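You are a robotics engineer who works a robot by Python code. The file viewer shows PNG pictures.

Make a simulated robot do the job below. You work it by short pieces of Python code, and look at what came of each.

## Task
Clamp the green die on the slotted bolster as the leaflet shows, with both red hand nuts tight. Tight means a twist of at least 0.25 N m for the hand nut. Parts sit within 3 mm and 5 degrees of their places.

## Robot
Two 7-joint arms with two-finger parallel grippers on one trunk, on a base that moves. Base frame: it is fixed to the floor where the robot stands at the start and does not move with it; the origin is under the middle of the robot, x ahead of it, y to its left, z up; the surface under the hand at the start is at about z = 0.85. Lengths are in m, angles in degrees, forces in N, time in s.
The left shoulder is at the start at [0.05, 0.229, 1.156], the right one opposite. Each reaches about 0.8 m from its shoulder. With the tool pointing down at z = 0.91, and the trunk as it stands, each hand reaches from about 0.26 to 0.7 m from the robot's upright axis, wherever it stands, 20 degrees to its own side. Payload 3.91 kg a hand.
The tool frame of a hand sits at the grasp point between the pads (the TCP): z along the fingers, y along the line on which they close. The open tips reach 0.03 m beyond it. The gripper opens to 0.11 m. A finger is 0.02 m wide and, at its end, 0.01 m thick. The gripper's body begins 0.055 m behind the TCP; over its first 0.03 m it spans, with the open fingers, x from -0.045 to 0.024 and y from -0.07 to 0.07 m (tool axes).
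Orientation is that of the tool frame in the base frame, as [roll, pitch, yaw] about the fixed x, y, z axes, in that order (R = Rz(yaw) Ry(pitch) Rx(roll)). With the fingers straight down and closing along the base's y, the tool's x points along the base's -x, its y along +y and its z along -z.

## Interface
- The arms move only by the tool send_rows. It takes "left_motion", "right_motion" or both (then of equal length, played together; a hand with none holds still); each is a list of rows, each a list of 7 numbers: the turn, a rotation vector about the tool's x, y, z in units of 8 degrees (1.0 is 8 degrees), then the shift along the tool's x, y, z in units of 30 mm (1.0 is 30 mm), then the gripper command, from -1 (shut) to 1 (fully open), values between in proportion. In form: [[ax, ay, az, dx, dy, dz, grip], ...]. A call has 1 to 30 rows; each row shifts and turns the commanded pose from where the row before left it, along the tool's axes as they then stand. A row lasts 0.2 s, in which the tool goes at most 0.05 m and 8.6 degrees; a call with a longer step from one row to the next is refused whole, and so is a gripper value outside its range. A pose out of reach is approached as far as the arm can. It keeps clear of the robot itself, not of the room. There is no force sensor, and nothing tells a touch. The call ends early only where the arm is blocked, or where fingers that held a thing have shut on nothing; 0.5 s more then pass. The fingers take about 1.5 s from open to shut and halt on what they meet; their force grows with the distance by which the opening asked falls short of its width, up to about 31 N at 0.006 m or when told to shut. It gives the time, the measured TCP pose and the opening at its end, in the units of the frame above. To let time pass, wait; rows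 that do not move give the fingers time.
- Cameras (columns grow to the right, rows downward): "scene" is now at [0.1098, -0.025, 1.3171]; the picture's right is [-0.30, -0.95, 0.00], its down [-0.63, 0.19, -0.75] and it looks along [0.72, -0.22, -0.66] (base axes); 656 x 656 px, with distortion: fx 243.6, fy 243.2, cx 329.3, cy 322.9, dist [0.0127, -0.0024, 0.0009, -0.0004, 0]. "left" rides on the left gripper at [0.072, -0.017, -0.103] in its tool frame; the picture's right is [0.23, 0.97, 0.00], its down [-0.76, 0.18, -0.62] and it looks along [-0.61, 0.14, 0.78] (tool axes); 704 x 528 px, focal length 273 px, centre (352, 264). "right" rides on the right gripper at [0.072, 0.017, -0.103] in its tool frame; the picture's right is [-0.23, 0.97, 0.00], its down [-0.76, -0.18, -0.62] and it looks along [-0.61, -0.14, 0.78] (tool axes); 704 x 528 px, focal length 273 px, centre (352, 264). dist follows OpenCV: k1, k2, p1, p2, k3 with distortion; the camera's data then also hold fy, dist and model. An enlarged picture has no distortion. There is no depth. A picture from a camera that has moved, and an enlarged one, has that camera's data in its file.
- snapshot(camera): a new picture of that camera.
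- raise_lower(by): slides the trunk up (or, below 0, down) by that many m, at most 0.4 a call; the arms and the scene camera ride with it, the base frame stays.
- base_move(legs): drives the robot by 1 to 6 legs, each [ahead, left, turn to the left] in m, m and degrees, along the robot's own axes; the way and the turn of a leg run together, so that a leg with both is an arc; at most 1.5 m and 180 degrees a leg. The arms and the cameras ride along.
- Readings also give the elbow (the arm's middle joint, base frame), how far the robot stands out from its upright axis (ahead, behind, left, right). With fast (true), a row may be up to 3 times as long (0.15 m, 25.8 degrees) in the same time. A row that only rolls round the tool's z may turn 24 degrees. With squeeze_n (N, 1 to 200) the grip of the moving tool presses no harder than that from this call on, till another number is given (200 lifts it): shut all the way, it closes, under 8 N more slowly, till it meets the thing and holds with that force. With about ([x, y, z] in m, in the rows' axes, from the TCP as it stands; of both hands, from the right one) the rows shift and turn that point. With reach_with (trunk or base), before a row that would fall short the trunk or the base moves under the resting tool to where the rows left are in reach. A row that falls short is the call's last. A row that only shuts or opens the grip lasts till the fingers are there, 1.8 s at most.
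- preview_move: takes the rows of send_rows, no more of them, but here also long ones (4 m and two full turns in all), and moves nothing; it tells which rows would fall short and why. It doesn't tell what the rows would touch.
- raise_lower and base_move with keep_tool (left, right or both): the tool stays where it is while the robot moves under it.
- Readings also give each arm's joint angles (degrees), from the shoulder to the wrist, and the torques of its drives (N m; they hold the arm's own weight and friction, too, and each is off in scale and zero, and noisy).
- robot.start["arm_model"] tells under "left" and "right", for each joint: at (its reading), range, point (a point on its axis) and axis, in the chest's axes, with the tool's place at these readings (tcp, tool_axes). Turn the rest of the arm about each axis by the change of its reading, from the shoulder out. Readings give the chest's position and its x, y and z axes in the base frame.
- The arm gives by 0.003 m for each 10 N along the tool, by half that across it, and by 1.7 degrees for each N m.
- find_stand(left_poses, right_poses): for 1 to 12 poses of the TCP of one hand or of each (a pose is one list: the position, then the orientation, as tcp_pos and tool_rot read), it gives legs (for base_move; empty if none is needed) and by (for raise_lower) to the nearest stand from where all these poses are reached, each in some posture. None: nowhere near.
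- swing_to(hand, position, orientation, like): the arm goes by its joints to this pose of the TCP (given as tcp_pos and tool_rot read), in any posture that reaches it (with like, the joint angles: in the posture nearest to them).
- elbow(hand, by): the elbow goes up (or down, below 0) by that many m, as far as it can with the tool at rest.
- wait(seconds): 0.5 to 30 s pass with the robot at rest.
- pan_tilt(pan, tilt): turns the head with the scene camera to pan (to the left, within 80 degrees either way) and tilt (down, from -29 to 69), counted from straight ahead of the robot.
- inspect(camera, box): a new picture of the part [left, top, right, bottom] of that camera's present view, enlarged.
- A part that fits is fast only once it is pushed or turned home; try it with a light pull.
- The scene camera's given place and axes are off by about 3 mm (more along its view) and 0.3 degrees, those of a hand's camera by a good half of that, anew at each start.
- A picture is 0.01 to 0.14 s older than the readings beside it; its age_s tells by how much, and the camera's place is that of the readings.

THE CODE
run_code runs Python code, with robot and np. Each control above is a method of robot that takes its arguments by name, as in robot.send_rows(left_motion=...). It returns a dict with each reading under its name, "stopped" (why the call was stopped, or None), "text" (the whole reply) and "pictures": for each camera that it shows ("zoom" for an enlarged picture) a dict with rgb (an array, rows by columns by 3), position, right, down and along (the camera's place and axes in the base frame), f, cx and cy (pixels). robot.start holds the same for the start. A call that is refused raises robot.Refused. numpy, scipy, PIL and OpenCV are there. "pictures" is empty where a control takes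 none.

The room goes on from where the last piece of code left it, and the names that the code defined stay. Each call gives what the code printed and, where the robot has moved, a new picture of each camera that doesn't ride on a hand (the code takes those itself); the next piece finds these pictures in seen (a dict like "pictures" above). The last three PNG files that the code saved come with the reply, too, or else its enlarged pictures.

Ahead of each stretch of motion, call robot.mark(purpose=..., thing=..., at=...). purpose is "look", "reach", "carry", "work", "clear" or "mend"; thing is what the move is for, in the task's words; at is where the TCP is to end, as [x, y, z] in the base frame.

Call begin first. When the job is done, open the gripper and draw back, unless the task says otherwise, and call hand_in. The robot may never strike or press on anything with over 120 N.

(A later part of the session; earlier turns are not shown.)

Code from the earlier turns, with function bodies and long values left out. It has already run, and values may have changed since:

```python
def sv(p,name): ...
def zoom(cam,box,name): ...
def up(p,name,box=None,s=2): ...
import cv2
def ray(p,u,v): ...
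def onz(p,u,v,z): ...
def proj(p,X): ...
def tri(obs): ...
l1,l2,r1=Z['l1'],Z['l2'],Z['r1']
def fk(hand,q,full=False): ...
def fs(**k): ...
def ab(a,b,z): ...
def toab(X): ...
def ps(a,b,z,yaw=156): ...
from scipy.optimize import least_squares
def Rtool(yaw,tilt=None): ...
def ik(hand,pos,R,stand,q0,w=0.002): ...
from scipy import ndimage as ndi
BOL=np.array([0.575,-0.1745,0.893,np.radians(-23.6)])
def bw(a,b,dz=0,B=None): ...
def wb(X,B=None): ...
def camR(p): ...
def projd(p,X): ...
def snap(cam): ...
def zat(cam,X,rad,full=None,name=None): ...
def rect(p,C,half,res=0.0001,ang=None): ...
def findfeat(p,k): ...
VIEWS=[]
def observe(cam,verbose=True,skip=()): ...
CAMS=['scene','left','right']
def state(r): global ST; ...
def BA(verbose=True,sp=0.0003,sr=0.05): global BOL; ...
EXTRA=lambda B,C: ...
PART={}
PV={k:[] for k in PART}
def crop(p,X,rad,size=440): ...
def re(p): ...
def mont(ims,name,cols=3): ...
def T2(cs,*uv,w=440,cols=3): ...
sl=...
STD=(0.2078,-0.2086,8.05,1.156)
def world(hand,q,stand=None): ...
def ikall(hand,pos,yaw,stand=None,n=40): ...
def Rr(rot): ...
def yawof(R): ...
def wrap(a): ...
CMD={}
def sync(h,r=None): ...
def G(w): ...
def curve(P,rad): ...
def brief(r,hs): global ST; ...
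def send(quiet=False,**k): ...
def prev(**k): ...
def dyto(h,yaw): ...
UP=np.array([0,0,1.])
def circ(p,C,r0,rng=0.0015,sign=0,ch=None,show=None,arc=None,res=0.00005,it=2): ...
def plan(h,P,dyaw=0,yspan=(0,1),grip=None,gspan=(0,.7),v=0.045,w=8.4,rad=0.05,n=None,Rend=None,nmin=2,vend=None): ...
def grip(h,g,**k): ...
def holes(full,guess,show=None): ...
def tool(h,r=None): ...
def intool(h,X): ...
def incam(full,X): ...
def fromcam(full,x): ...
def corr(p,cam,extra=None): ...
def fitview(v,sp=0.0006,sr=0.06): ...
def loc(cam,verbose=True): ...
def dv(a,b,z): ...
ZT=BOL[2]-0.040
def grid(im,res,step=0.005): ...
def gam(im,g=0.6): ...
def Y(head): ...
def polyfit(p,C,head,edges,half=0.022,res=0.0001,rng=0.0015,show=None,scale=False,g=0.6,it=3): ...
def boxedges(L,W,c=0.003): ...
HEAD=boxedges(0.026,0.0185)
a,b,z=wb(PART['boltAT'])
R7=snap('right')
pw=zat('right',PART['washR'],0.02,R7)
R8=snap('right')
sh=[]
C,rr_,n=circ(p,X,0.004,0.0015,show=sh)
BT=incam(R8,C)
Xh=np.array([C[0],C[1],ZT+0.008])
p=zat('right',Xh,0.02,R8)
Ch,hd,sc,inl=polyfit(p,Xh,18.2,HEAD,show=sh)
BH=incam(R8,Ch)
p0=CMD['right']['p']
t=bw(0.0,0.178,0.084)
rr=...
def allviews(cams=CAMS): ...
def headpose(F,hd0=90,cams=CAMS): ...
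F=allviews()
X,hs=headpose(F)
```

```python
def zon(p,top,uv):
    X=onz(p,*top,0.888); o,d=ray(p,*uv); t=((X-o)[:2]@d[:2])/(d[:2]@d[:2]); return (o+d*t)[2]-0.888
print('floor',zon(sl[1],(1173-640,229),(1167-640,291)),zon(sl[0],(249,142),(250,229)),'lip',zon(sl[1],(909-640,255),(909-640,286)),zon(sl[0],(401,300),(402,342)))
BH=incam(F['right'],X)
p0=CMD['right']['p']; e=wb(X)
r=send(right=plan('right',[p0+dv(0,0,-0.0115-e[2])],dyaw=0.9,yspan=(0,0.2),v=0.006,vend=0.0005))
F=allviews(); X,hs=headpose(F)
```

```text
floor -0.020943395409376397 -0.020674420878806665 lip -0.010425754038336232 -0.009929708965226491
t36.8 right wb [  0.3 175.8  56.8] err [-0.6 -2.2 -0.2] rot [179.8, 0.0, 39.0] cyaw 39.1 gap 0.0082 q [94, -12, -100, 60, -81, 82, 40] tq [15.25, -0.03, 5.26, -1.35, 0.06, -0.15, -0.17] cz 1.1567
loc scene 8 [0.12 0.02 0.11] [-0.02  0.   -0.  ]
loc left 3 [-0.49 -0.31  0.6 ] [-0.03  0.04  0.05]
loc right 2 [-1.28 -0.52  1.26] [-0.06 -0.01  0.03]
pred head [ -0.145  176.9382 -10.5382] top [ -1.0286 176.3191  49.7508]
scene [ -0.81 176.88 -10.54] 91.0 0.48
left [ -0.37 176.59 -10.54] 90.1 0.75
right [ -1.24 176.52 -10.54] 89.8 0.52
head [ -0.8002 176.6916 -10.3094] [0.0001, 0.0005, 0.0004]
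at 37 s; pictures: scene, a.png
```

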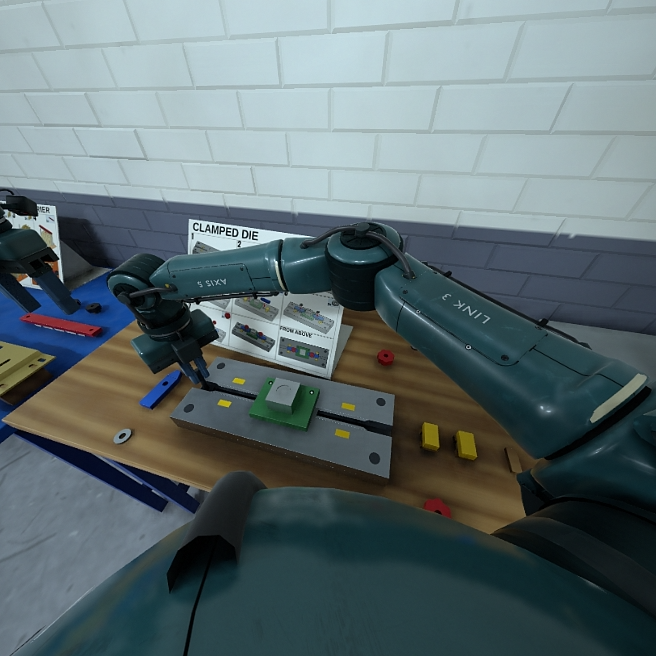

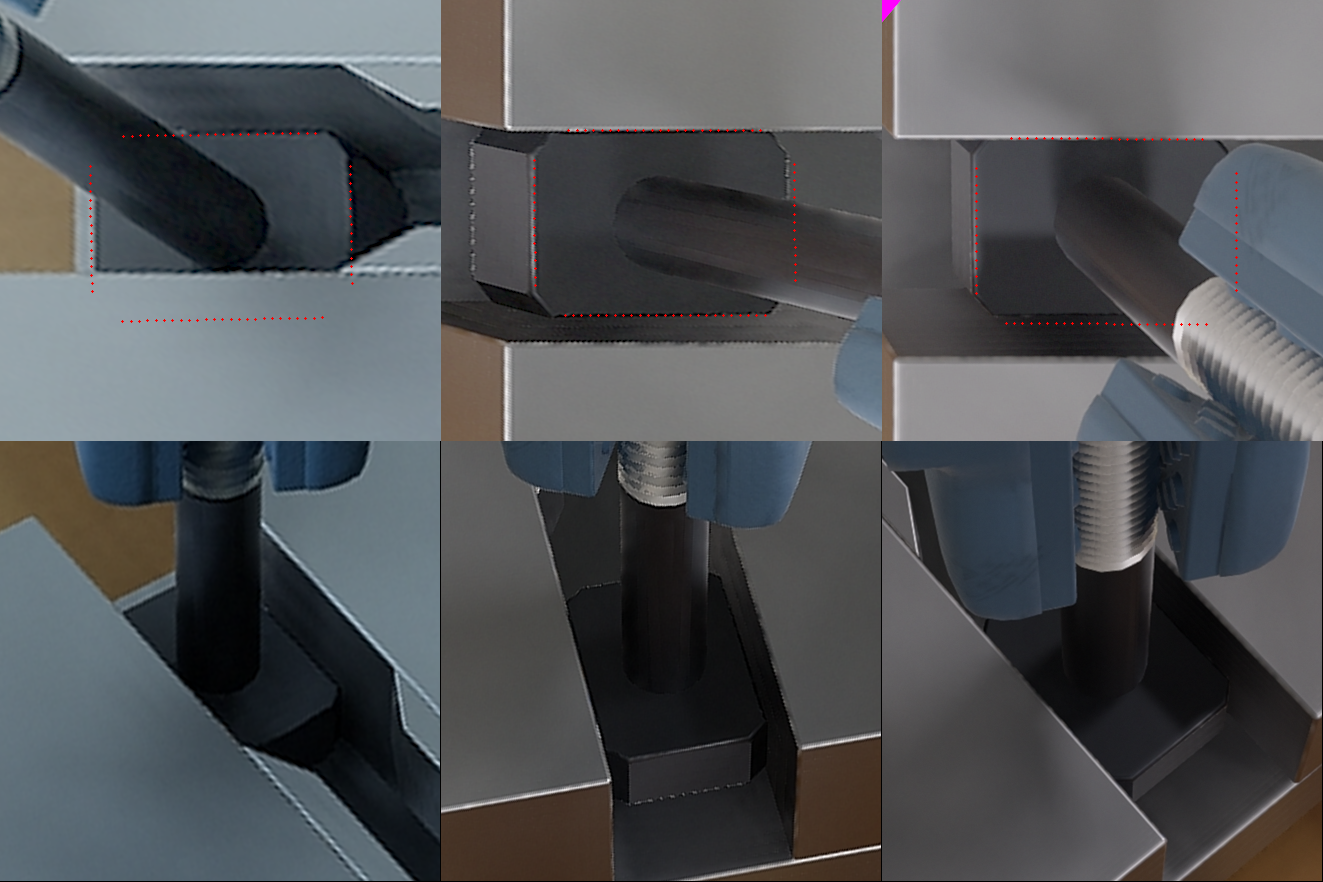

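```python
HEAD=boxedges(0.0257,0.018)
cs=[crop(zat(c,bw(0,0.177,0.02),0.05,F[c]),bw(0,0.177,0.02),0.04,640) for c in CAMS]; mont(cs,'a')
ims=[gam(rect(zat(c,bw(0,0.177,-0.011),0.025,F[c]),bw(0,0.177,-0.011),0.016,0.00005)[0]) for c in CAMS]; mont([grid(i,0.00005) for i in ims],'b')
```

```text
at 37 s; pictures: a.png, b.png
```

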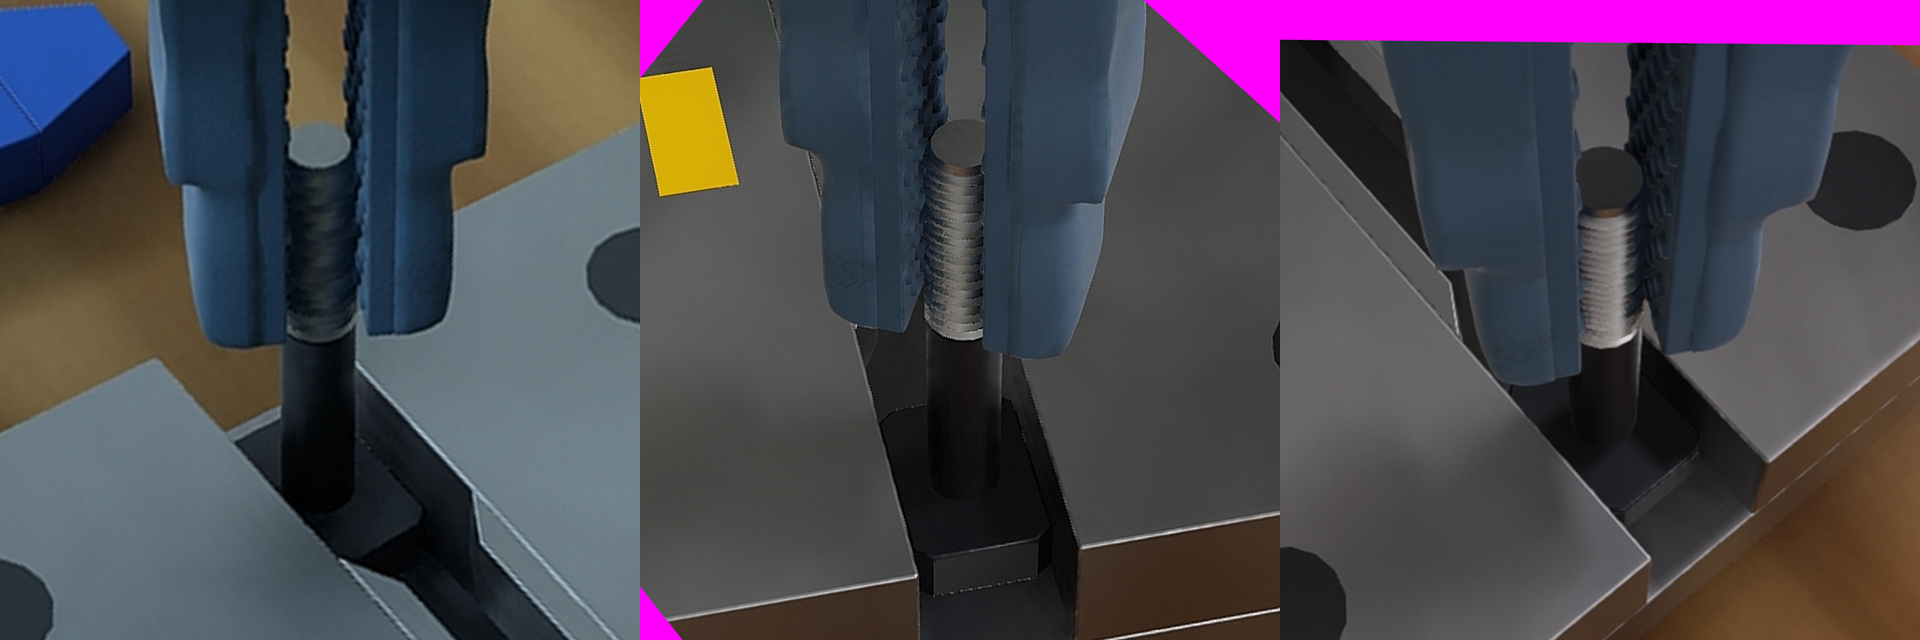

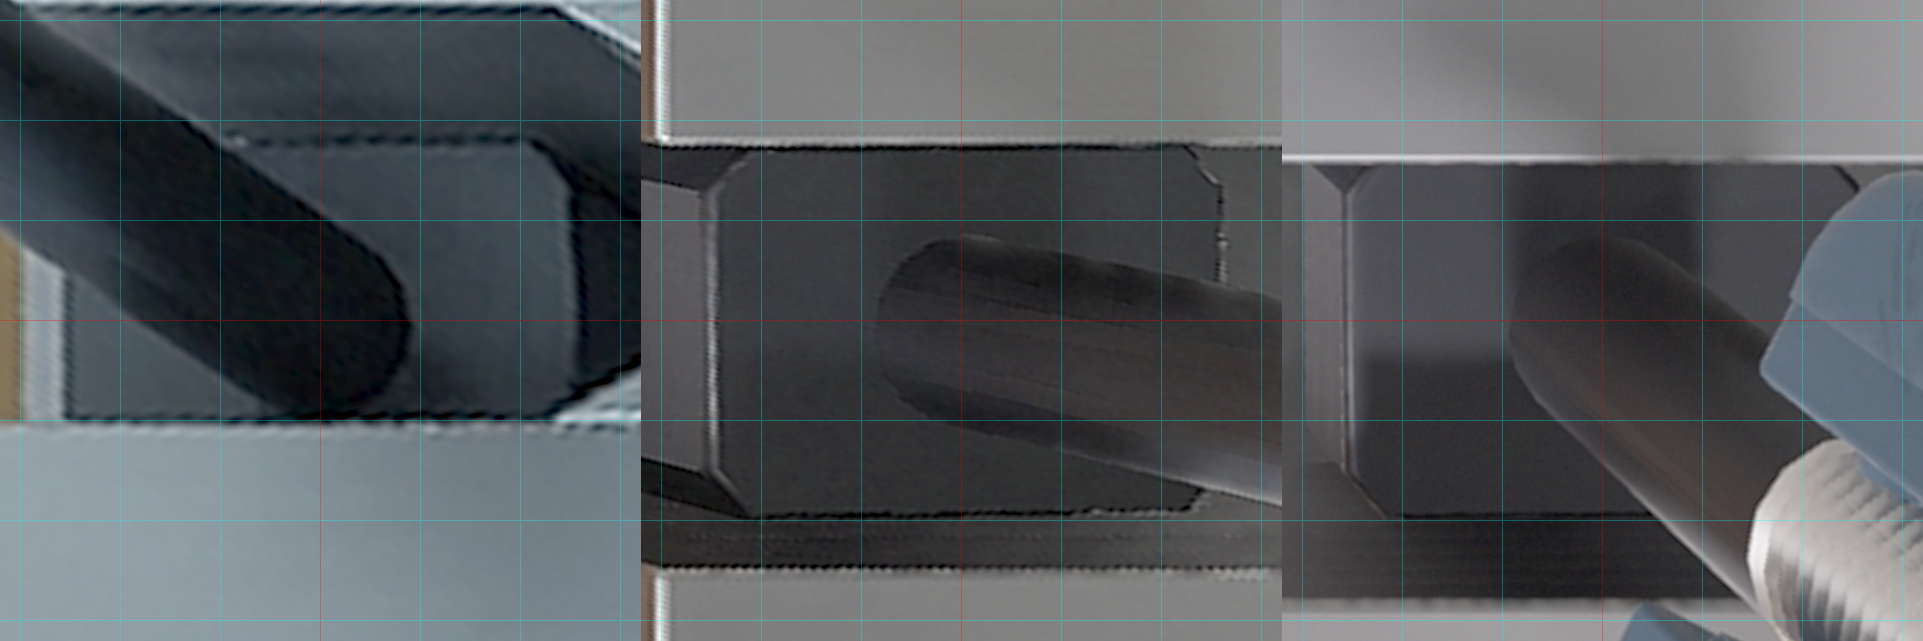

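```python
def tricirc(F,X,r0,cams=CAMS,rng=0.0015,show=None,sign=0,name='',minn=40,ch=None):
    X=np.array(X,float); ps_={c:zat(c,X,r0+0.008,F[c]) for c in cams}
    for it in range(2):
        obs=[];s=''
        for c in cams:
            p=ps_[c]
            if p is None: continue
            try: C,rr_,n=circ(p,X,r0,rng,sign,ch=ch,show=show if it else None)
            except Exception as ex: s+=' %s fail'%c; continue
            s+=' %s %s r%.2f n%d'%(c,(wb(C)[:2]*1000).round(2),rr_*1000,n)
            if n>=minn: obs.append((p,*proj(p,C))); C1=C
        if len(obs)>=2: X,e=tri(obs)
        elif obs: X,e=C1,None
        else: e='none'
    print(name,(wb(X)*1000).round(2),e,s); return X
X=tricirc(F,bw(-0.001,0.1765,0.050),0.004,name='top'); BT=incam(F['right'],X); e=wb(X)
if 0.0485<e[2]<0.052:
    p0=CMD['right']['p']; d=dv(-e[0]*0.7,0,0.0497-e[2])
    robot.mark(purpose='work',thing='T-bolt',at=(p0+d+dv(0,0.076-e[1],0)).tolist())
    r=send(right=plan('right',[p0+d+dv(0,-0.003,0),p0+d+dv(0,-0.014,0)],v=0.004,rad=0.001))
    F['right']=loc('right'); X=tricirc(F,X+d+dv(0,-0.014,0),0.004,name='top'); print('in-hand shift',(incam(F['right'],X)-BT)*1000)
    cs=[crop(zat(c,X-UP*0.03,0.05,F[c]),X-UP*0.03,0.04,500) for c in CAMS]; mont(cs,'a')
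```

```text
top [ -0.52 176.93  51.02] [0.0, 0.0001, 0.0001]  scene [ -0.55 176.88] r4.00 n66 left [ -0.52 176.87] r3.97 n74 right [ -0.5 177. ] r3.98 n78
t38.1 right wb [  1.  161.9  55.6] err [-0.3 -2.2 -0.1] rot [179.9, 0.1, 39.0] cyaw 39.1 gap 0.0082 q [94, -9, -101, 65, -81, 82, 42] tq [15.85, 0.6, 5.59, -1.09, 0.07, 0.09, -0.15] cz 1.1567
loc right 3 [-0.24 -0.31  0.42] [-0.02  0.02  0.  ]
top [  0.92 163.65  48.6 ] [0.0001, 0.0006, 0.0006]  scene [  0.75 163.28] r4.02 n64 left [  1.36 165.09] r3.96 n65 right [  0.68 163.34] r3.97 n77
in-hand shift [-0.0463 -0.6921  0.0633]
at 38 s; pictures: scene, a.png
```

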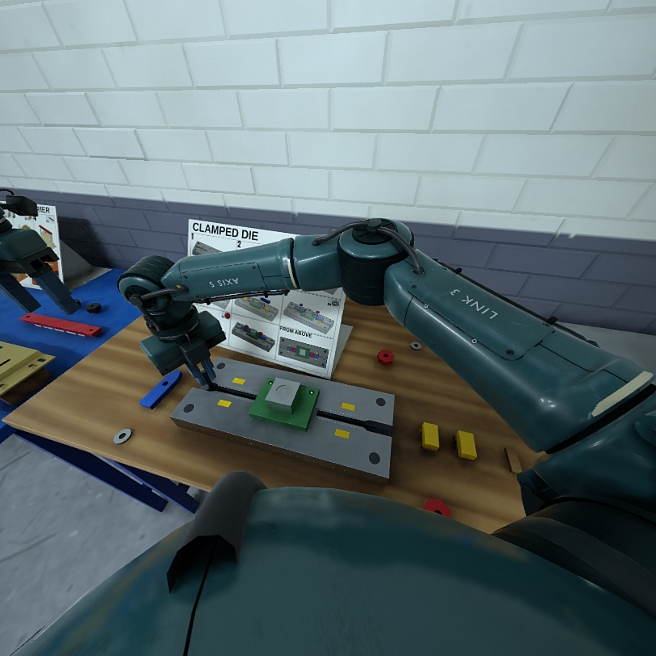

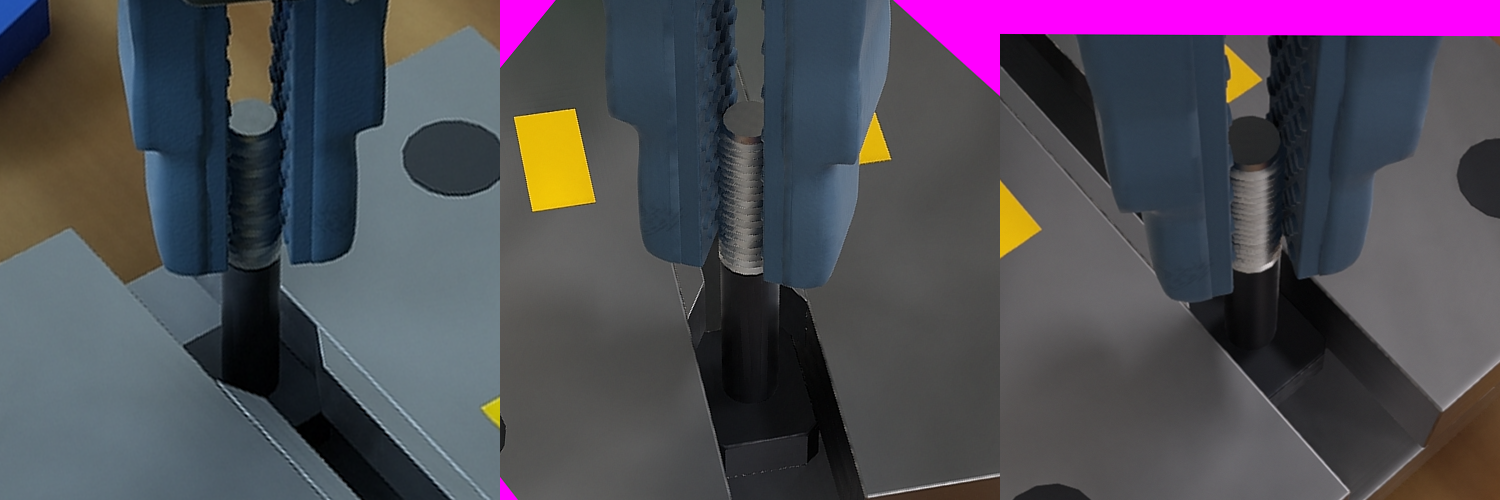

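```python
def loc(cam,verbose=False):
    full=snap(cam)
    for v in VIEWS[::-1]:
        if v['cam']==cam and np.abs(v['pos']-full['raw']['position']).max()<1e-6: return full
    v=observe(cam,False)
    if fitview(v):
        VIEWS.append(v)
        if verbose or len(v['obs'])<3: print('loc',cam,len(v['obs']),(v['n'][:3]*1000).round(2))
    else: print('loc',cam,'none')
    return corr(v.pop('full'),cam)
F=allviews(); X=tricirc(F,X,0.004,name='top'); print('in-hand shift',(incam(F['right'],X)-BT)*1000); e=wb(X)
p0=CMD['right']['p']; d=dv(-e[0]*0.7,0,(0.0500-e[2])*0.7)
r=send(right=plan('right',[p0+d+dv(0,-0.005,0),p0+d+dv(0,0.076-e[1],0)],v=0.012,rad=0.002,vend=0.0005))
F=allviews(); X=tricirc(F,fromcam(F['right'],BT),0.004,name='top'); print('in-hand shift',(incam(F['right'],X)-BT)*1000)
cs=[crop(zat(c,X-UP*0.03,0.05,F[c]),X-UP*0.03,0.04,500) for c in CAMS]; mont(cs,'a')
```

```text
top [  0.71 163.25  49.13] [0.0, 0.0001, 0.0001]  scene [  0.71 163.22] r4.02 n63 left [  0.73 163.18] r3.98 n68 right [  0.66 163.31] r3.97 n76
in-hand shift [ 0.0451 -0.0161 -0.0734]
t40.1 right wb [ 0.2 77.5 55. ] err [ 0.6  0.5 -1.3] rot [179.9, 0.0, 39.0] cyaw 39.1 gap 0.0082 q [97, 7, -102, 92, -83, 79, 53] tq [18.14, 1.23, 8.28, -0.27, 0.34, 0.39, -0.07] cz 1.1566
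top [ 0.65 77.31 49.12] [0.0, 0.0001, 0.0001]  scene [ 0.66 77.29] r3.97 n76 left [ 0.59 77.2 ] r4.01 n70 right [ 0.72 77.38] r3.97 n68
in-hand shift [-0.0323  0.0531 -0.2059]
at 40 s; pictures: scene, a.png
```

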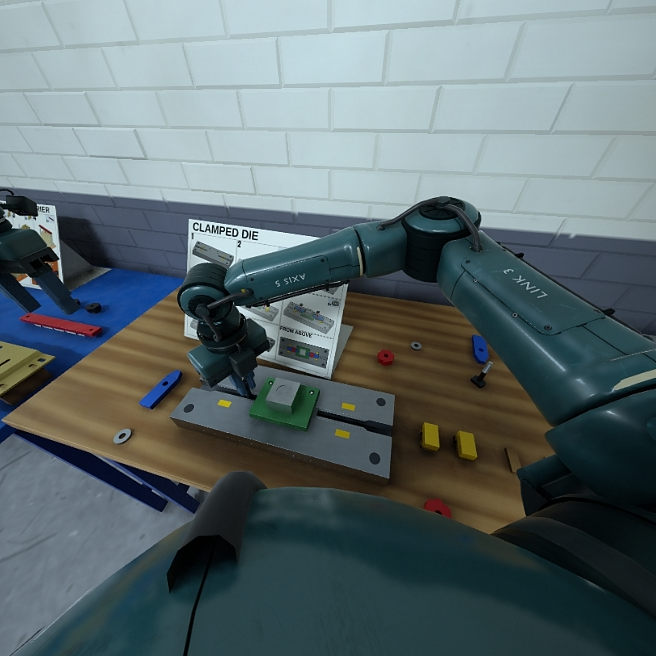

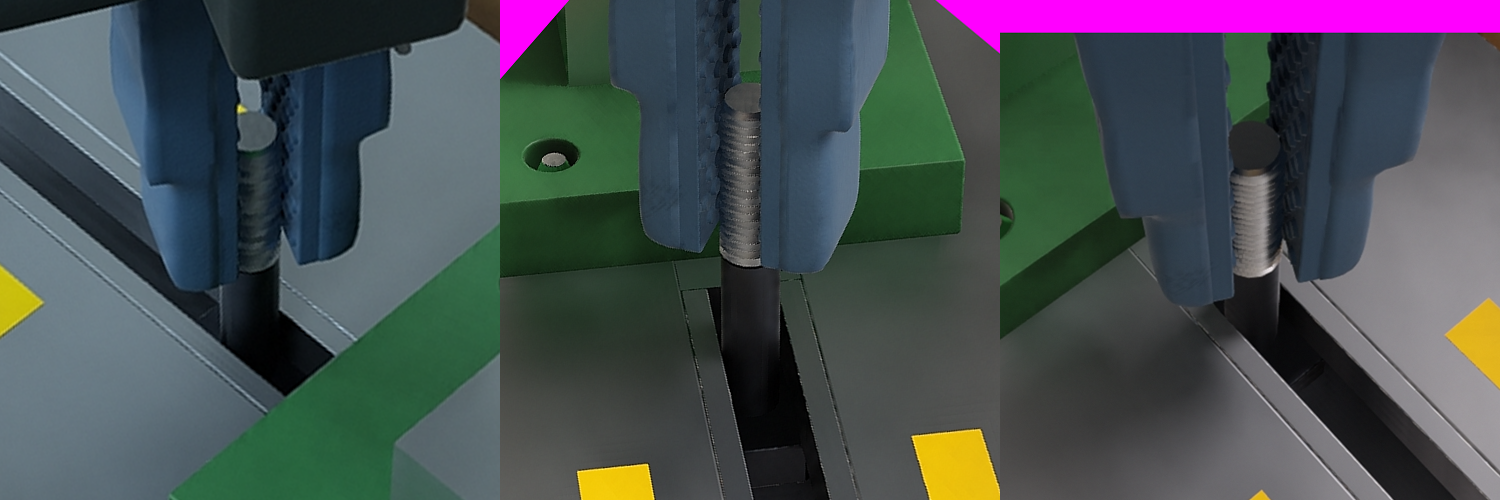

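```python
p0=CMD['right']['p']
r=send(right=plan('right',[p0+dv(-0.0005,-0.0011,0.0004)],v=0.004))
F=allviews(); X=tricirc(F,fromcam(F['right'],BT),0.004,name='top')
robot.mark(purpose='clear',thing='T-bolt',at=(CMD['right']['p']+UP*0.05).tolist())
r=grip('right',G(0.03))
F=allviews(); X=tricirc(F,X,0.004,name='top'); BOLT={1:X}
a,b,z=wb(PART['boltBT']); p0=CMD['right']['p']; t=bw(a,b,0.07)
rr=plan('right',[p0+UP*0.06,bw(0.0,-0.2,0.115),t+UP*0.03,t],dyaw=dyto('right',Y(45.2)),yspan=(0.15,0.8),rad=[0.025,0.12,0.02],vend=0.001)
print(len(rr)); prev(right=rr)
qq=np.array(ST['right_joint angles'])
for zc in (1.156,1.22,1.28):
  for p,y in [(bw(0,-.178,.057),90),(bw(0,-.178,.09),90),(bw(0.02,-.269,0.0),0),(bw(0.02,-.331,0.0),0),(bw(0.02,-.331,0.06),0),(bw(0.02,-.269,0.08),0)]:
    q,e1,e2=ik('right',p,Rtool(Y(y)),(*STD[:3],zc),qq); print(zc,wb(p),q.round(0),round(e1,4))
```

```text
t40.6 right wb [ 0.  77.1 55.1] err [ 1.2  1.  -1.6] rot [179.9, 0.0, 39.0] cyaw 39.1 gap 0.0082 q [97, 7, -102, 92, -83, 79, 53] tq [18.0, 1.14, 8.24, -0.31, 0.42, 0.32, -0.11] cz 1.1563
top [ 0.44 76.84 49.12] [0.0, 0.0001, 0.0001]  scene [ 0.44 76.83] r3.98 n77 left [ 0.39 76.75] r4.03 n69 right [ 0.49 76.88] r3.97 n71
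t41.4 right wb [-0.  75.6 56.8] err [ 0.6 -0.3  0.1] rot [179.9, -0.1, 39.0] cyaw 39.1 gap 0.0304 q [97, 7, -102, 92, -83, 79, 53] tq [14.2, -0.08, 6.0, -0.94, 0.14, -0.04, -0.17] cz 1.1563
top [ 0.6  77.14 48.74] [0.0001, 0.0003, 0.0003]  scene [ 0.52 77.07] r3.97 n72 left [ 0.46 76.7 ] r4.02 n109 right [ 0.79 77.41] r4.43 n68
17
every row is in reach
1.156 [ 0.    -0.178  0.057] [ 110.   51. -116.  142.  -90.   74.   30.] 0.0004
1.156 [ 0.    -0.178  0.09 ] [ 115.   52. -113.  142.  -82.   77.   28.] 0.0005
1.156 [ 0.02  -0.269  0.   ] [ 121.   69. -145.  142.  -98.   67.  101.] 0.0055
1.156 [ 0.02  -0.331  0.   ] [ 125.   97. -145.  142. -100.   83.   79.] 0.0087
1.156 [ 0.02  -0.331  0.06 ] [ 143.  100. -145.  142.  -85.   98.   79.] 0.0115
1.156 [ 0.02  -0.269  0.08 ] [ 141.   69. -145.  142.  -76.   77.   93.] 0.0084
1.22 [ 0.    -0.178  0.057] [  96.   50. -118.  140. -105.   72.   33.] 0.0
1.22 [ 0.    -0.178  0.09 ] [ 100.   52. -113.  141.  -99.   76.   31.] 0.0
1.22 [ 0.02  -0.269  0.   ] [  79.   74. -117.  141. -122.   70.  105.] 0.0
1.22 [ 0.02  -0.331  0.   ] [ 102.   90. -142.  142. -122.   67.   90.] 0.0017
1.22 [ 0.02  -0.331  0.06 ] [ 124.   97. -145.  142. -101.   82.   79.] 0.0084
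1.22 [ 0.02  -0.269  0.08 ] [ 125.   69. -145.  142.  -93.   69.   98.] 0.0065
1.28 [ 0.    -0.178  0.057] [  88.   47. -123.  134. -116.   67.   35.] 0.0
1.28 [ 0.    -0.178  0.09 ] [  92.   49. -120.  137. -111.   70.   34.] 0.0
1.28 [ 0.02  -0.269  0.   ] [  70.   68. -118.  133. -131.   63.  108.] 0.0
1.28 [ 0.02  -0.331  0.   ] [  71.   82. -124.  135. -134.   58.   99.] 0.0
1.28 [ 0.02  -0.331  0.06 ] [ 102.   90. -142.  142. -122.   67.   90.] 0.0017
1.28 [ 0.02  -0.269  0.08 ] [ 102.   70. -137.  142. -116.   66.  107.] 0.0012
at 41 s; pictures: scene, 509_zoom.png, 510_zoom.png, 511_zoom.png
```

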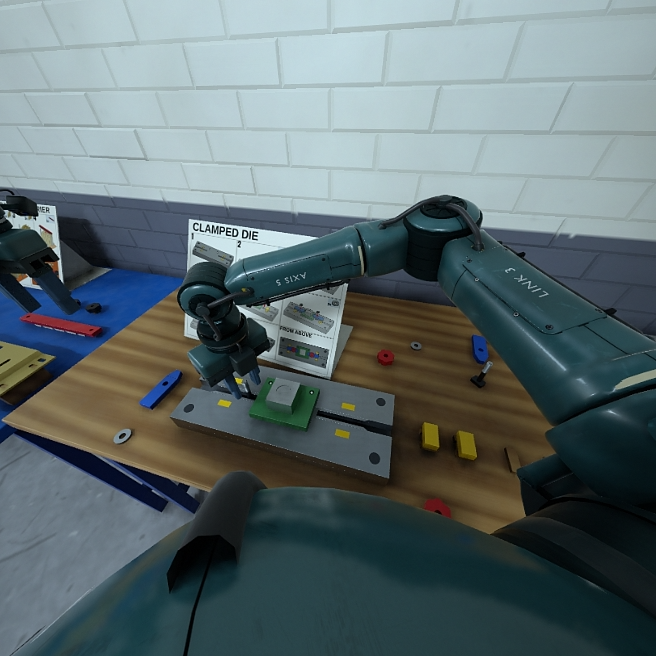

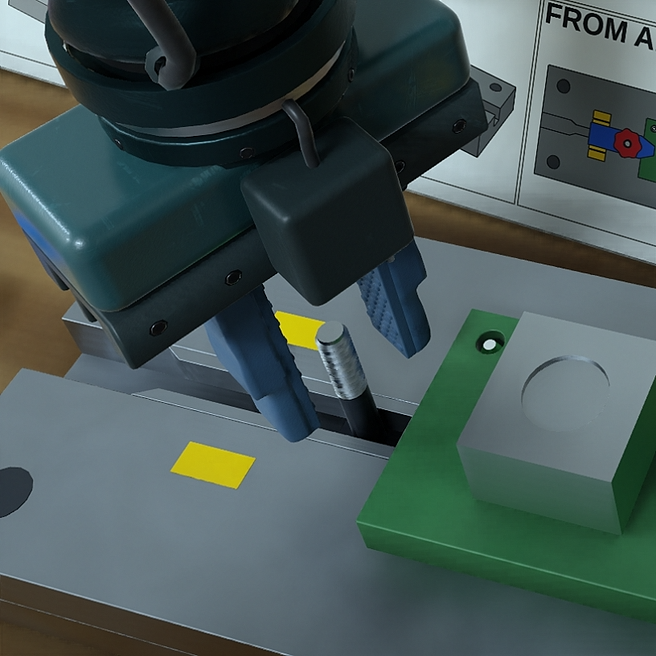

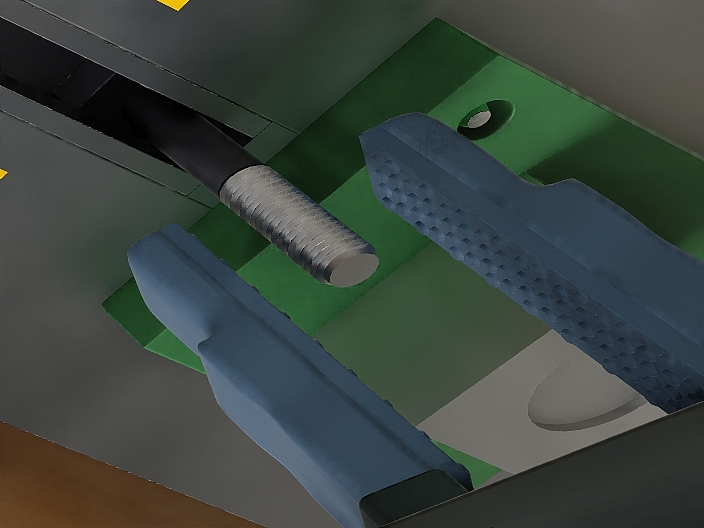

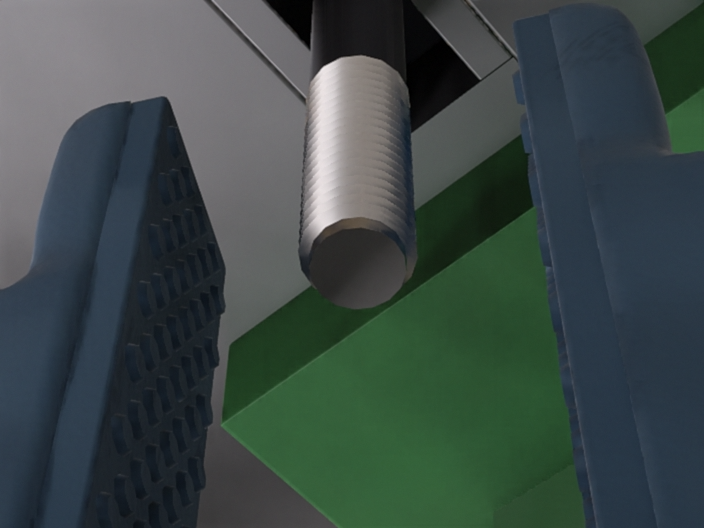

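```python
BOLT[1]=bw(0.00045,0.0768,0.049)
p0=CMD['right']['p']
r=send(right=plan('right',[p0+UP*0.035,p0+dv(0.01,-0.04,0.06)],rad=0.015))
robot.mark(purpose='reach',thing='T-bolt',at=bw(a,b,0.037).tolist())
r=robot.base_move(legs=[[-0.032,0.103,-13.8]]); state(r); sync('left'); sync('right')
print(wb(r['chest position']), r['chest axes'])
F=allviews(); BA(sp=0.0006)
t=bw(a,b,0.07)
rr=plan('right',[t+UP*0.04,t],dyaw=dyto('right',Y(45.2)),yspan=(0.1,0.8),rad=0.08,vend=0.001)
prev(right=rr); r=send(right=rr)
F=allviews(); X=tricirc(F,PART['boltBT'],0.004,cams=['scene','right'],name='top'); print(intool('right',X)); sv(F['right'],'a.png')
```

```text
t42.8 right wb [ 10.4  34.8 116.7] err [ 0.6 -1.2  0. ] rot [179.9, -0.1, 39.0] cyaw 39.1 gap 0.0304 q [104, 15, -98, 101, -78, 83, 53] tq [14.42, 0.32, 6.27, -1.57, 0.2, 0.03, -0.17] cz 1.156
t 44.5 stopped None
left [0.7645, 0.161, 1.0864] [-179.8, 0.2, -27.7] gap 0.0615 q [111.1, 41.2, -104.5, 65.0, -75.7, 96.6, 0.4] tq [12.04, -0.19, 5.71, -1.25, -0.2, -0.39, 0.07] elb [0.4957, 0.2827, 1.2379]
right [0.5701, -0.1401, 1.0056] [180.0, 0.0, 25.3] gap 0.0304 q [103.9, 15.0, -98.0, 100.5, -77.5, 83.5, 53.1] tq [14.18, 0.58, 6.17, -1.41, 0.14, -0.05, -0.13] elb [0.4876, -0.4253, 1.2248]
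chest [0.1734, -0.1062, 1.156] [0.1745, -0.1083, -5.3]
[-0.3985 -0.0986  0.2665] [[0.9954, -0.0959, -0.0002], [0.0959, 0.9954, 0.0002], [0.0001, -0.0002, 1.0]]
BOL [ 0.5779 -0.1765  0.8894] -23.803 sd [0.18 0.16 1.49 0.81] rms mm 0.027
scene [2.49 1.35 0.84] [-0.234 -0.122  0.094] sd [0.35 1.15 1.01]
left [ 0.34 -1.42 -3.09] [-0.13  -0.046 -0.014] sd [0.3  0.95 1.19]
right [-0.15 -0.08 -1.86] [-0.093  0.048  0.045] sd [0.22 0.94 1.18]
noise rms 0.45 0.028 last [ 1.1  -0.15  0.29]
every row is in reach
t47.8 right wb [ 182.  -381.9   69.9] err [ 0.8  0.4 -0.1] rot [-179.8, 0.1, 21.4] cyaw 21.4 gap 0.0304 q [100, 71, -104, 87, -86, 86, -11] tq [11.06, -1.46, 6.18, -0.1, 0.17, -0.06, -0.09] cz 1.1558
loc right none
top [ 181.41 -383.12   30.19] None  scene [ 180.72 -382.82] r4.57 n37 right [ 181.41 -383.12] r4.03 n83
[-0.0012  0.0006  0.0398]
at 48 s; pictures: scene, a.png
```

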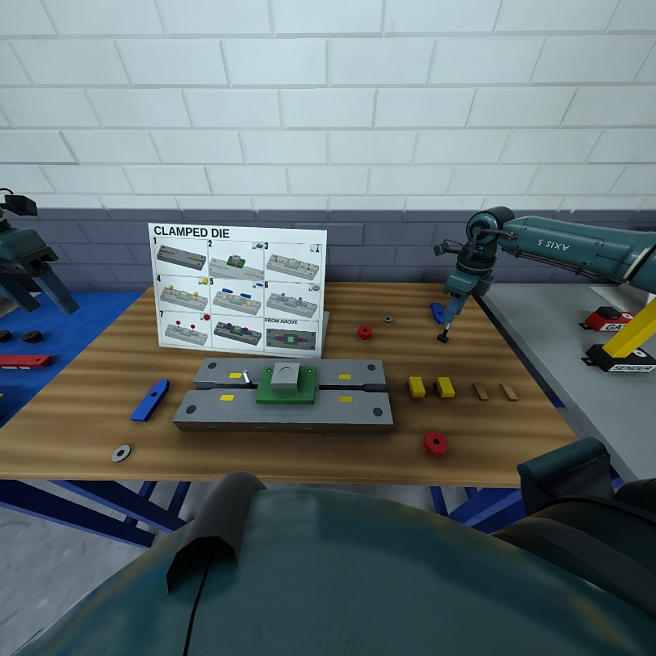

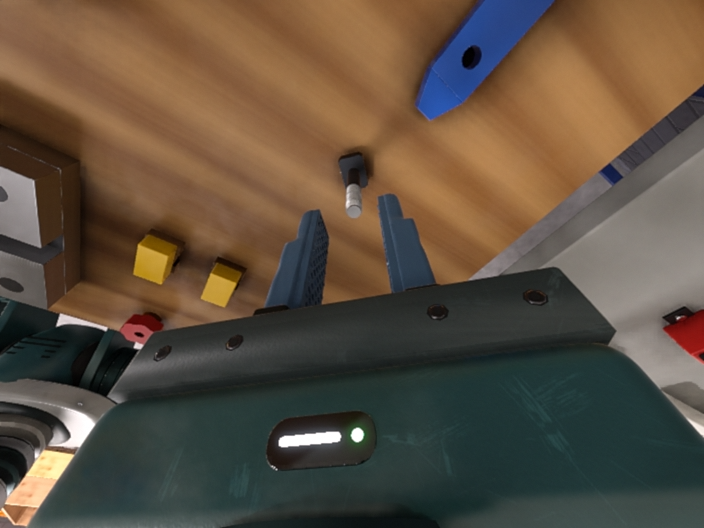

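```python
PV['clampR'].append(zat('right',PART['clampR'],0.06,F['right']))
t=bw(a,b,0.036)
r=send(right=plan('right',[t],grip=G(0.024),gspan=(0.3,1),v=0.015))
r=grip('right',-1)
R8=snap('right'); sh=[]; X=PART['boltBT']
p=zat('right',X,0.012,R8); C,rr_,n=circ(p,X,0.004,0.0015,show=sh); print(wb(C),intool('right',C),rr_,n); BT=incam(R8,C)
Xh=np.array([C[0],C[1],ZT+0.008]); p=zat('right',Xh,0.02,R8); Ch,hd,sc,inl=polyfit(p,Xh,45.2,HEAD,show=sh); print(wb(Ch),intool('right',Ch),hd,inl); BH=incam(R8,Ch)
mont(sh,'b')
assert 0.006<r['right_finger_gap']<0.011 and abs(hd-45.2)<3
p0=CMD['right']['p']; t=bw(0.0,-0.177,0.084)
rr=plan('right',[p0+UP*0.075,t+UP*0.03,t],dyaw=90-(hd+45.2)/2,yspan=(0.15,0.85),rad=[0.04,0.02],vend=0.0005)
robot.mark(purpose='carry',thing='T-bolt',at=bw(0,-0.177,0.056).tolist())
r=send(right=rr)
F=allviews(); X,hs=headpose(F,cams=['scene','right'])
```

```text
t49.1 right wb [ 181.  -381.6   35.4] err [ 0.   1.1 -0.6] rot [-180.0, -0.1, 21.4] cyaw 21.4 gap 0.0244 q [96, 71, -105, 87, -88, 81, -11] tq [11.61, -1.74, 6.42, -0.4, 0.16, 0.02, -0.14] cz 1.1557
t49.9 right wb [ 181.1 -381.6   35.5] err [ 0.1  1.1 -0.5] rot [-180.0, -0.1, 21.4] cyaw 21.4 gap 0.0082 q [96, 71, -105, 87, -88, 81, -11] tq [11.24, -1.23, 6.22, -0.14, 0.16, -0.08, -0.12] cz 1.1557
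[ 0.1809 -0.3806  0.0302] [ 0.0006 -0.0009  0.0054] 0.004002862991700221 88
[ 0.1809 -0.381  -0.0319] [ 0.0002 -0.0005  0.0674] 44.51003407770163 0.6730769230769231
t52.7 right wb [  -0.8 -176.3   83.6] err [-0.5  0.9 -0.4] rot [179.9, 0.1, 66.6] cyaw 66.5 gap 0.0082 q [103, 56, -103, 128, -86, 84, -1] tq [10.73, -1.58, 5.59, -0.71, 0.12, -0.06, -0.09] cz 1.1541
pred head [  -1.0551 -176.1426   16.4414] top [  -1.62   -175.6903   78.4988]
scene [  -1.43 -176.15   16.44] 89.5 0.56
right [  -1.58 -176.44   16.44] 90.8 0.53
head [  -1.5802 -176.1931   16.7347] [0.0001, 0.0001]
at 53 s; pictures: scene, b.png, a.png
```

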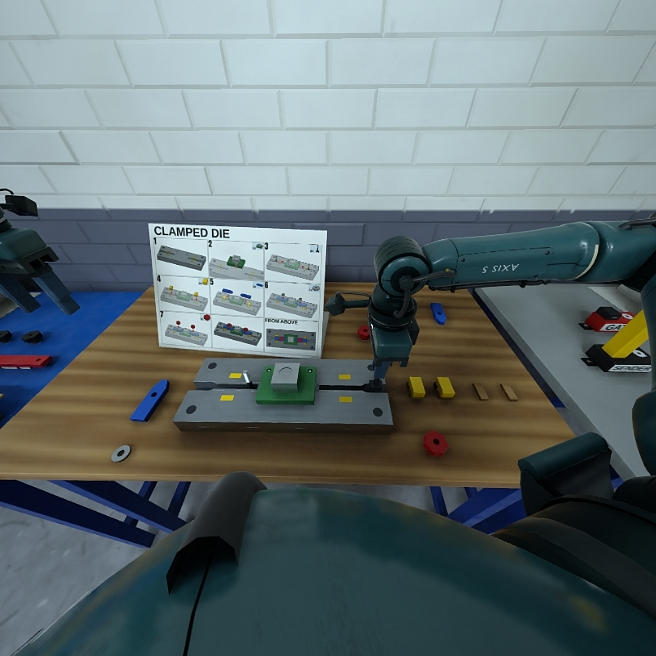

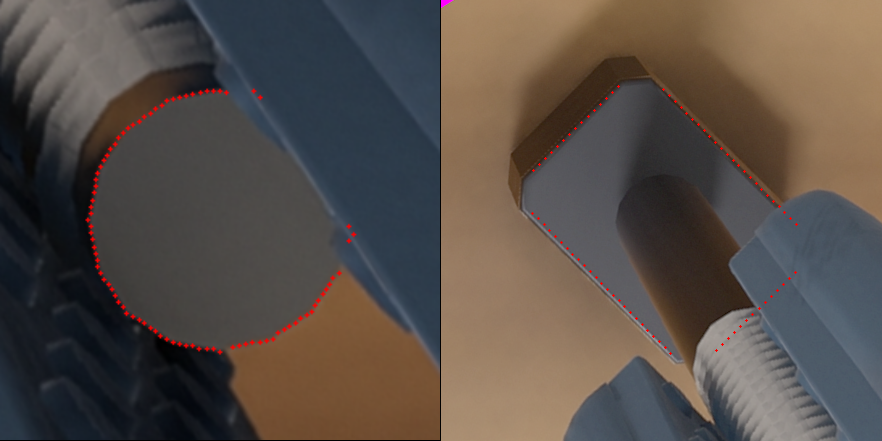

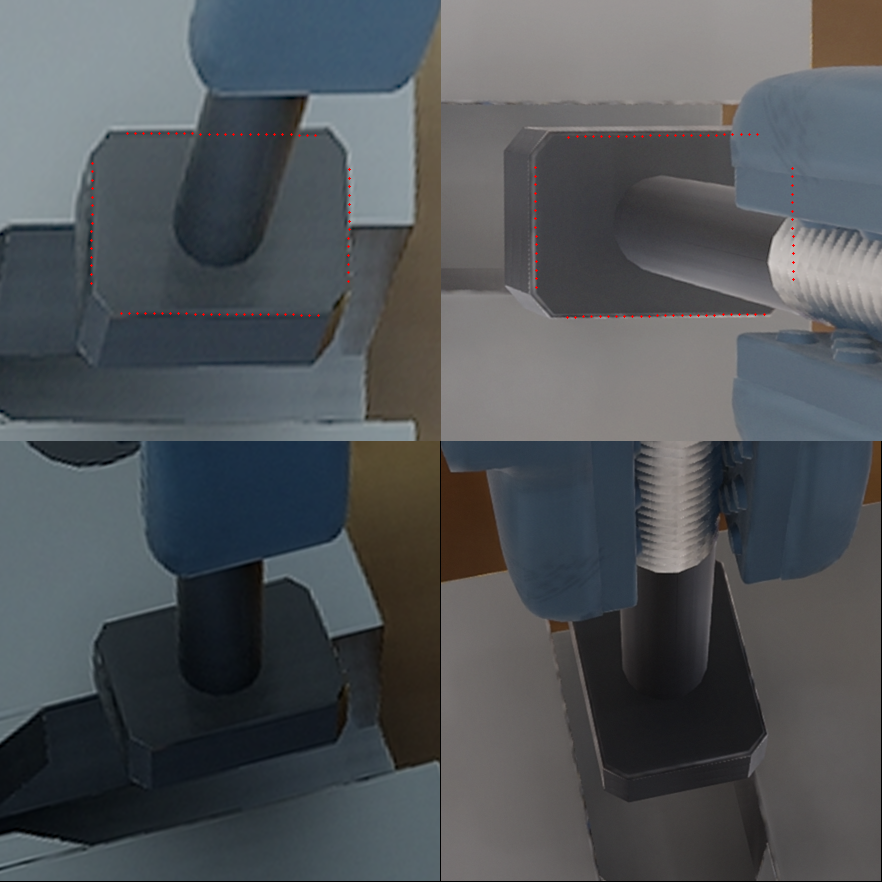

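```python
BH=incam(F['right'],bw(-0.0014,-0.1762,0.0165))
p0=CMD['right']['p']
r=send(right=plan('right',[p0+dv(0.0014,0,-0.0055)],v=0.004,vend=0.0005))
F=allviews(); e=wb(fromcam(F['right'],BH)); print(e*1000)
assert abs(e[0])<0.0008
p0=CMD['right']['p']
r=send(right=plan('right',[p0+dv(-e[0]*.7,0,-0.002),p0+dv(-e[0]*.7,0,-0.0122-e[2])],v=0.006,vend=0.0005,rad=0.001))
F=allviews(); e=wb(fromcam(F['right'],BH)); print(e*1000)
X=tricirc(F,fromcam(F['right'],BT),0.004,cams=['left','right'],name='top'); print('in-hand shift',(incam(F['right'],X)-BT)*1000)
cs=[crop(zat(c,X-UP*0.03,0.05,F[c]),X-UP*0.03,0.04,500) for c in ['scene','right']]; mont(cs,'a')
```

```text
t53.4 right wb [   0.4 -177.4   78.1] err [-1.1  0.  -0.4] rot [179.9, 0.1, 66.6] cyaw 66.5 gap 0.0082 q [102, 56, -103, 128, -86, 83, -1] tq [10.79, -1.29, 5.55, -0.49, 0.12, -0.13, -0.14] cz 1.154
[   0.2163 -176.3848   10.7665]
t54.9 right wb [   0.9 -176.4   55.8] err [-0.   0.6  0.3] rot [179.9, 0.1, 66.6] cyaw 66.5 gap 0.0082 q [99, 55, -105, 127, -90, 81, -1] tq [10.74, -1.44, 5.51, -0.18, 0.05, -0.16, -0.1] cz 1.154
[   0.3298 -176.1676  -12.147 ]
top [   0.17 -175.66   49.85] None  right [   0.17 -175.66] r4.00 n81
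in-hand shift [0.0069 0.0131 0.0105]
at 55 s; pictures: scene, a.png
```

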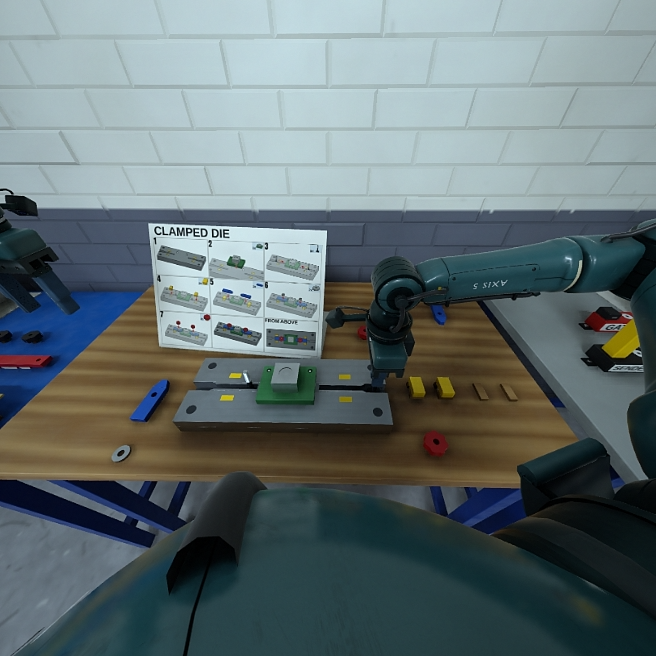

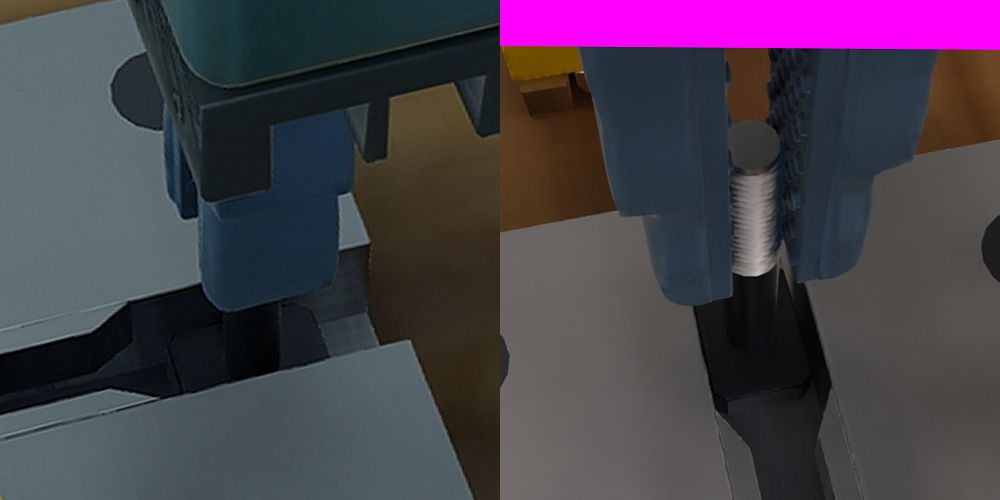

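```python
e=wb(X); p0=CMD['right']['p']; d=dv(-0.0002,0,-0.0004); t=p0+d+dv(0,-0.0758-e[1],0)
robot.mark(purpose='work',thing='T-bolt',at=t.tolist())
rr=plan('right',[p0+d+dv(0,0.004,0),t],v=0.010,rad=0.002,vend=0.0005)
r=send(right=rr)
F=allviews(); X=tricirc(F,fromcam(F['right'],BT),0.004,cams=['left','right'],name='top'); print('in-hand shift',(incam(F['right'],X)-BT)*1000)
cs=[crop(zat(c,X-UP*0.03,0.05,F[c]),X-UP*0.03,0.04,500) for c in ['scene','right']]; mont(cs,'a')
```

```text
t57.6 right wb [ -0.3 -77.1  54.9] err [-1.2  0.6 -0.2] rot [179.9, 0.1, 66.6] cyaw 66.5 gap 0.0082 q [98, 35, -103, 116, -88, 80, 8] tq [12.85, 0.18, 6.03, -0.3, 0.1, -0.06, -0.16] cz 1.154
loc right 1 [-0. -0.  0.]
top [ -0.07 -76.82  48.99] None  right [ -0.07 -76.82] r4.00 n73
in-hand shift [0.0243 0.0113 0.0092]
at 58 s; pictures: scene, a.png
```

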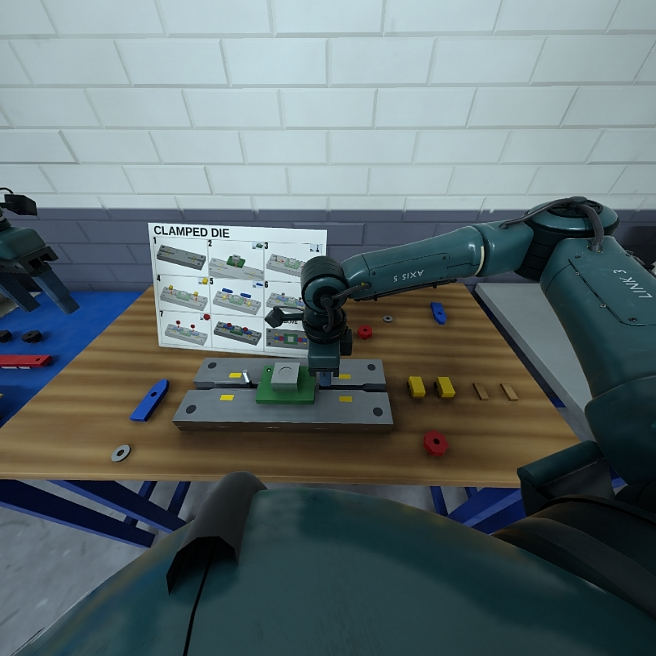

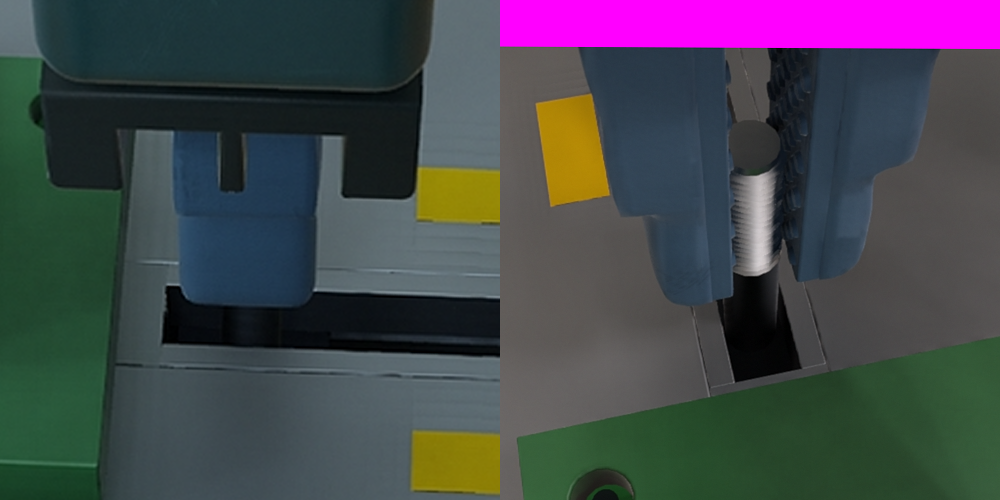

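```python
robot.mark(purpose='clear',thing='T-bolt',at=(CMD['right']['p']+UP*0.04).tolist())
r=grip('right',G(0.03))
F=allviews(); X=tricirc(F,bw(0,-0.0768,0.049),0.004,cams=['right'],name='top'); BOLT[-1]=X
BLK=boxedges(0.040,0.024,0.002); ims=[]
for k in ('blk1','blk2'):
    PV[k].append(zat('scene',PART[k],0.04,F['scene'])); PV[k].append(corr(r1,'right'))
    X=PART[k].copy(); X[2]=ZT+0.024
    for p in PV[k]: ims.append(grid(rect(re(p),X,0.03,0.00015)[0],0.00015))
mont(ims,'a',4); print([len(PV[k]) for k in('blk1','blk2')],wb(PART['blk1']),wb(PART['blk2']))
```

```text
t58.4 right wb [ -0.2 -77.2  54.9] err [-1.2  0.5 -0.2] rot [179.9, 0.0, 66.6] cyaw 66.5 gap 0.0305 q [98, 35, -103, 116, -88, 80, 8] tq [13.2, -0.74, 5.94, -0.19, 0.13, -0.04, -0.12] cz 1.154
loc right none
top [  0.16 -76.46  49.  ] None  right [  0.16 -76.46] r4.41 n52
[4, 3] [ 0.0229 -0.2677 -0.0224] [ 0.023  -0.3297 -0.0251]
at 58 s; pictures: scene, a.png
```

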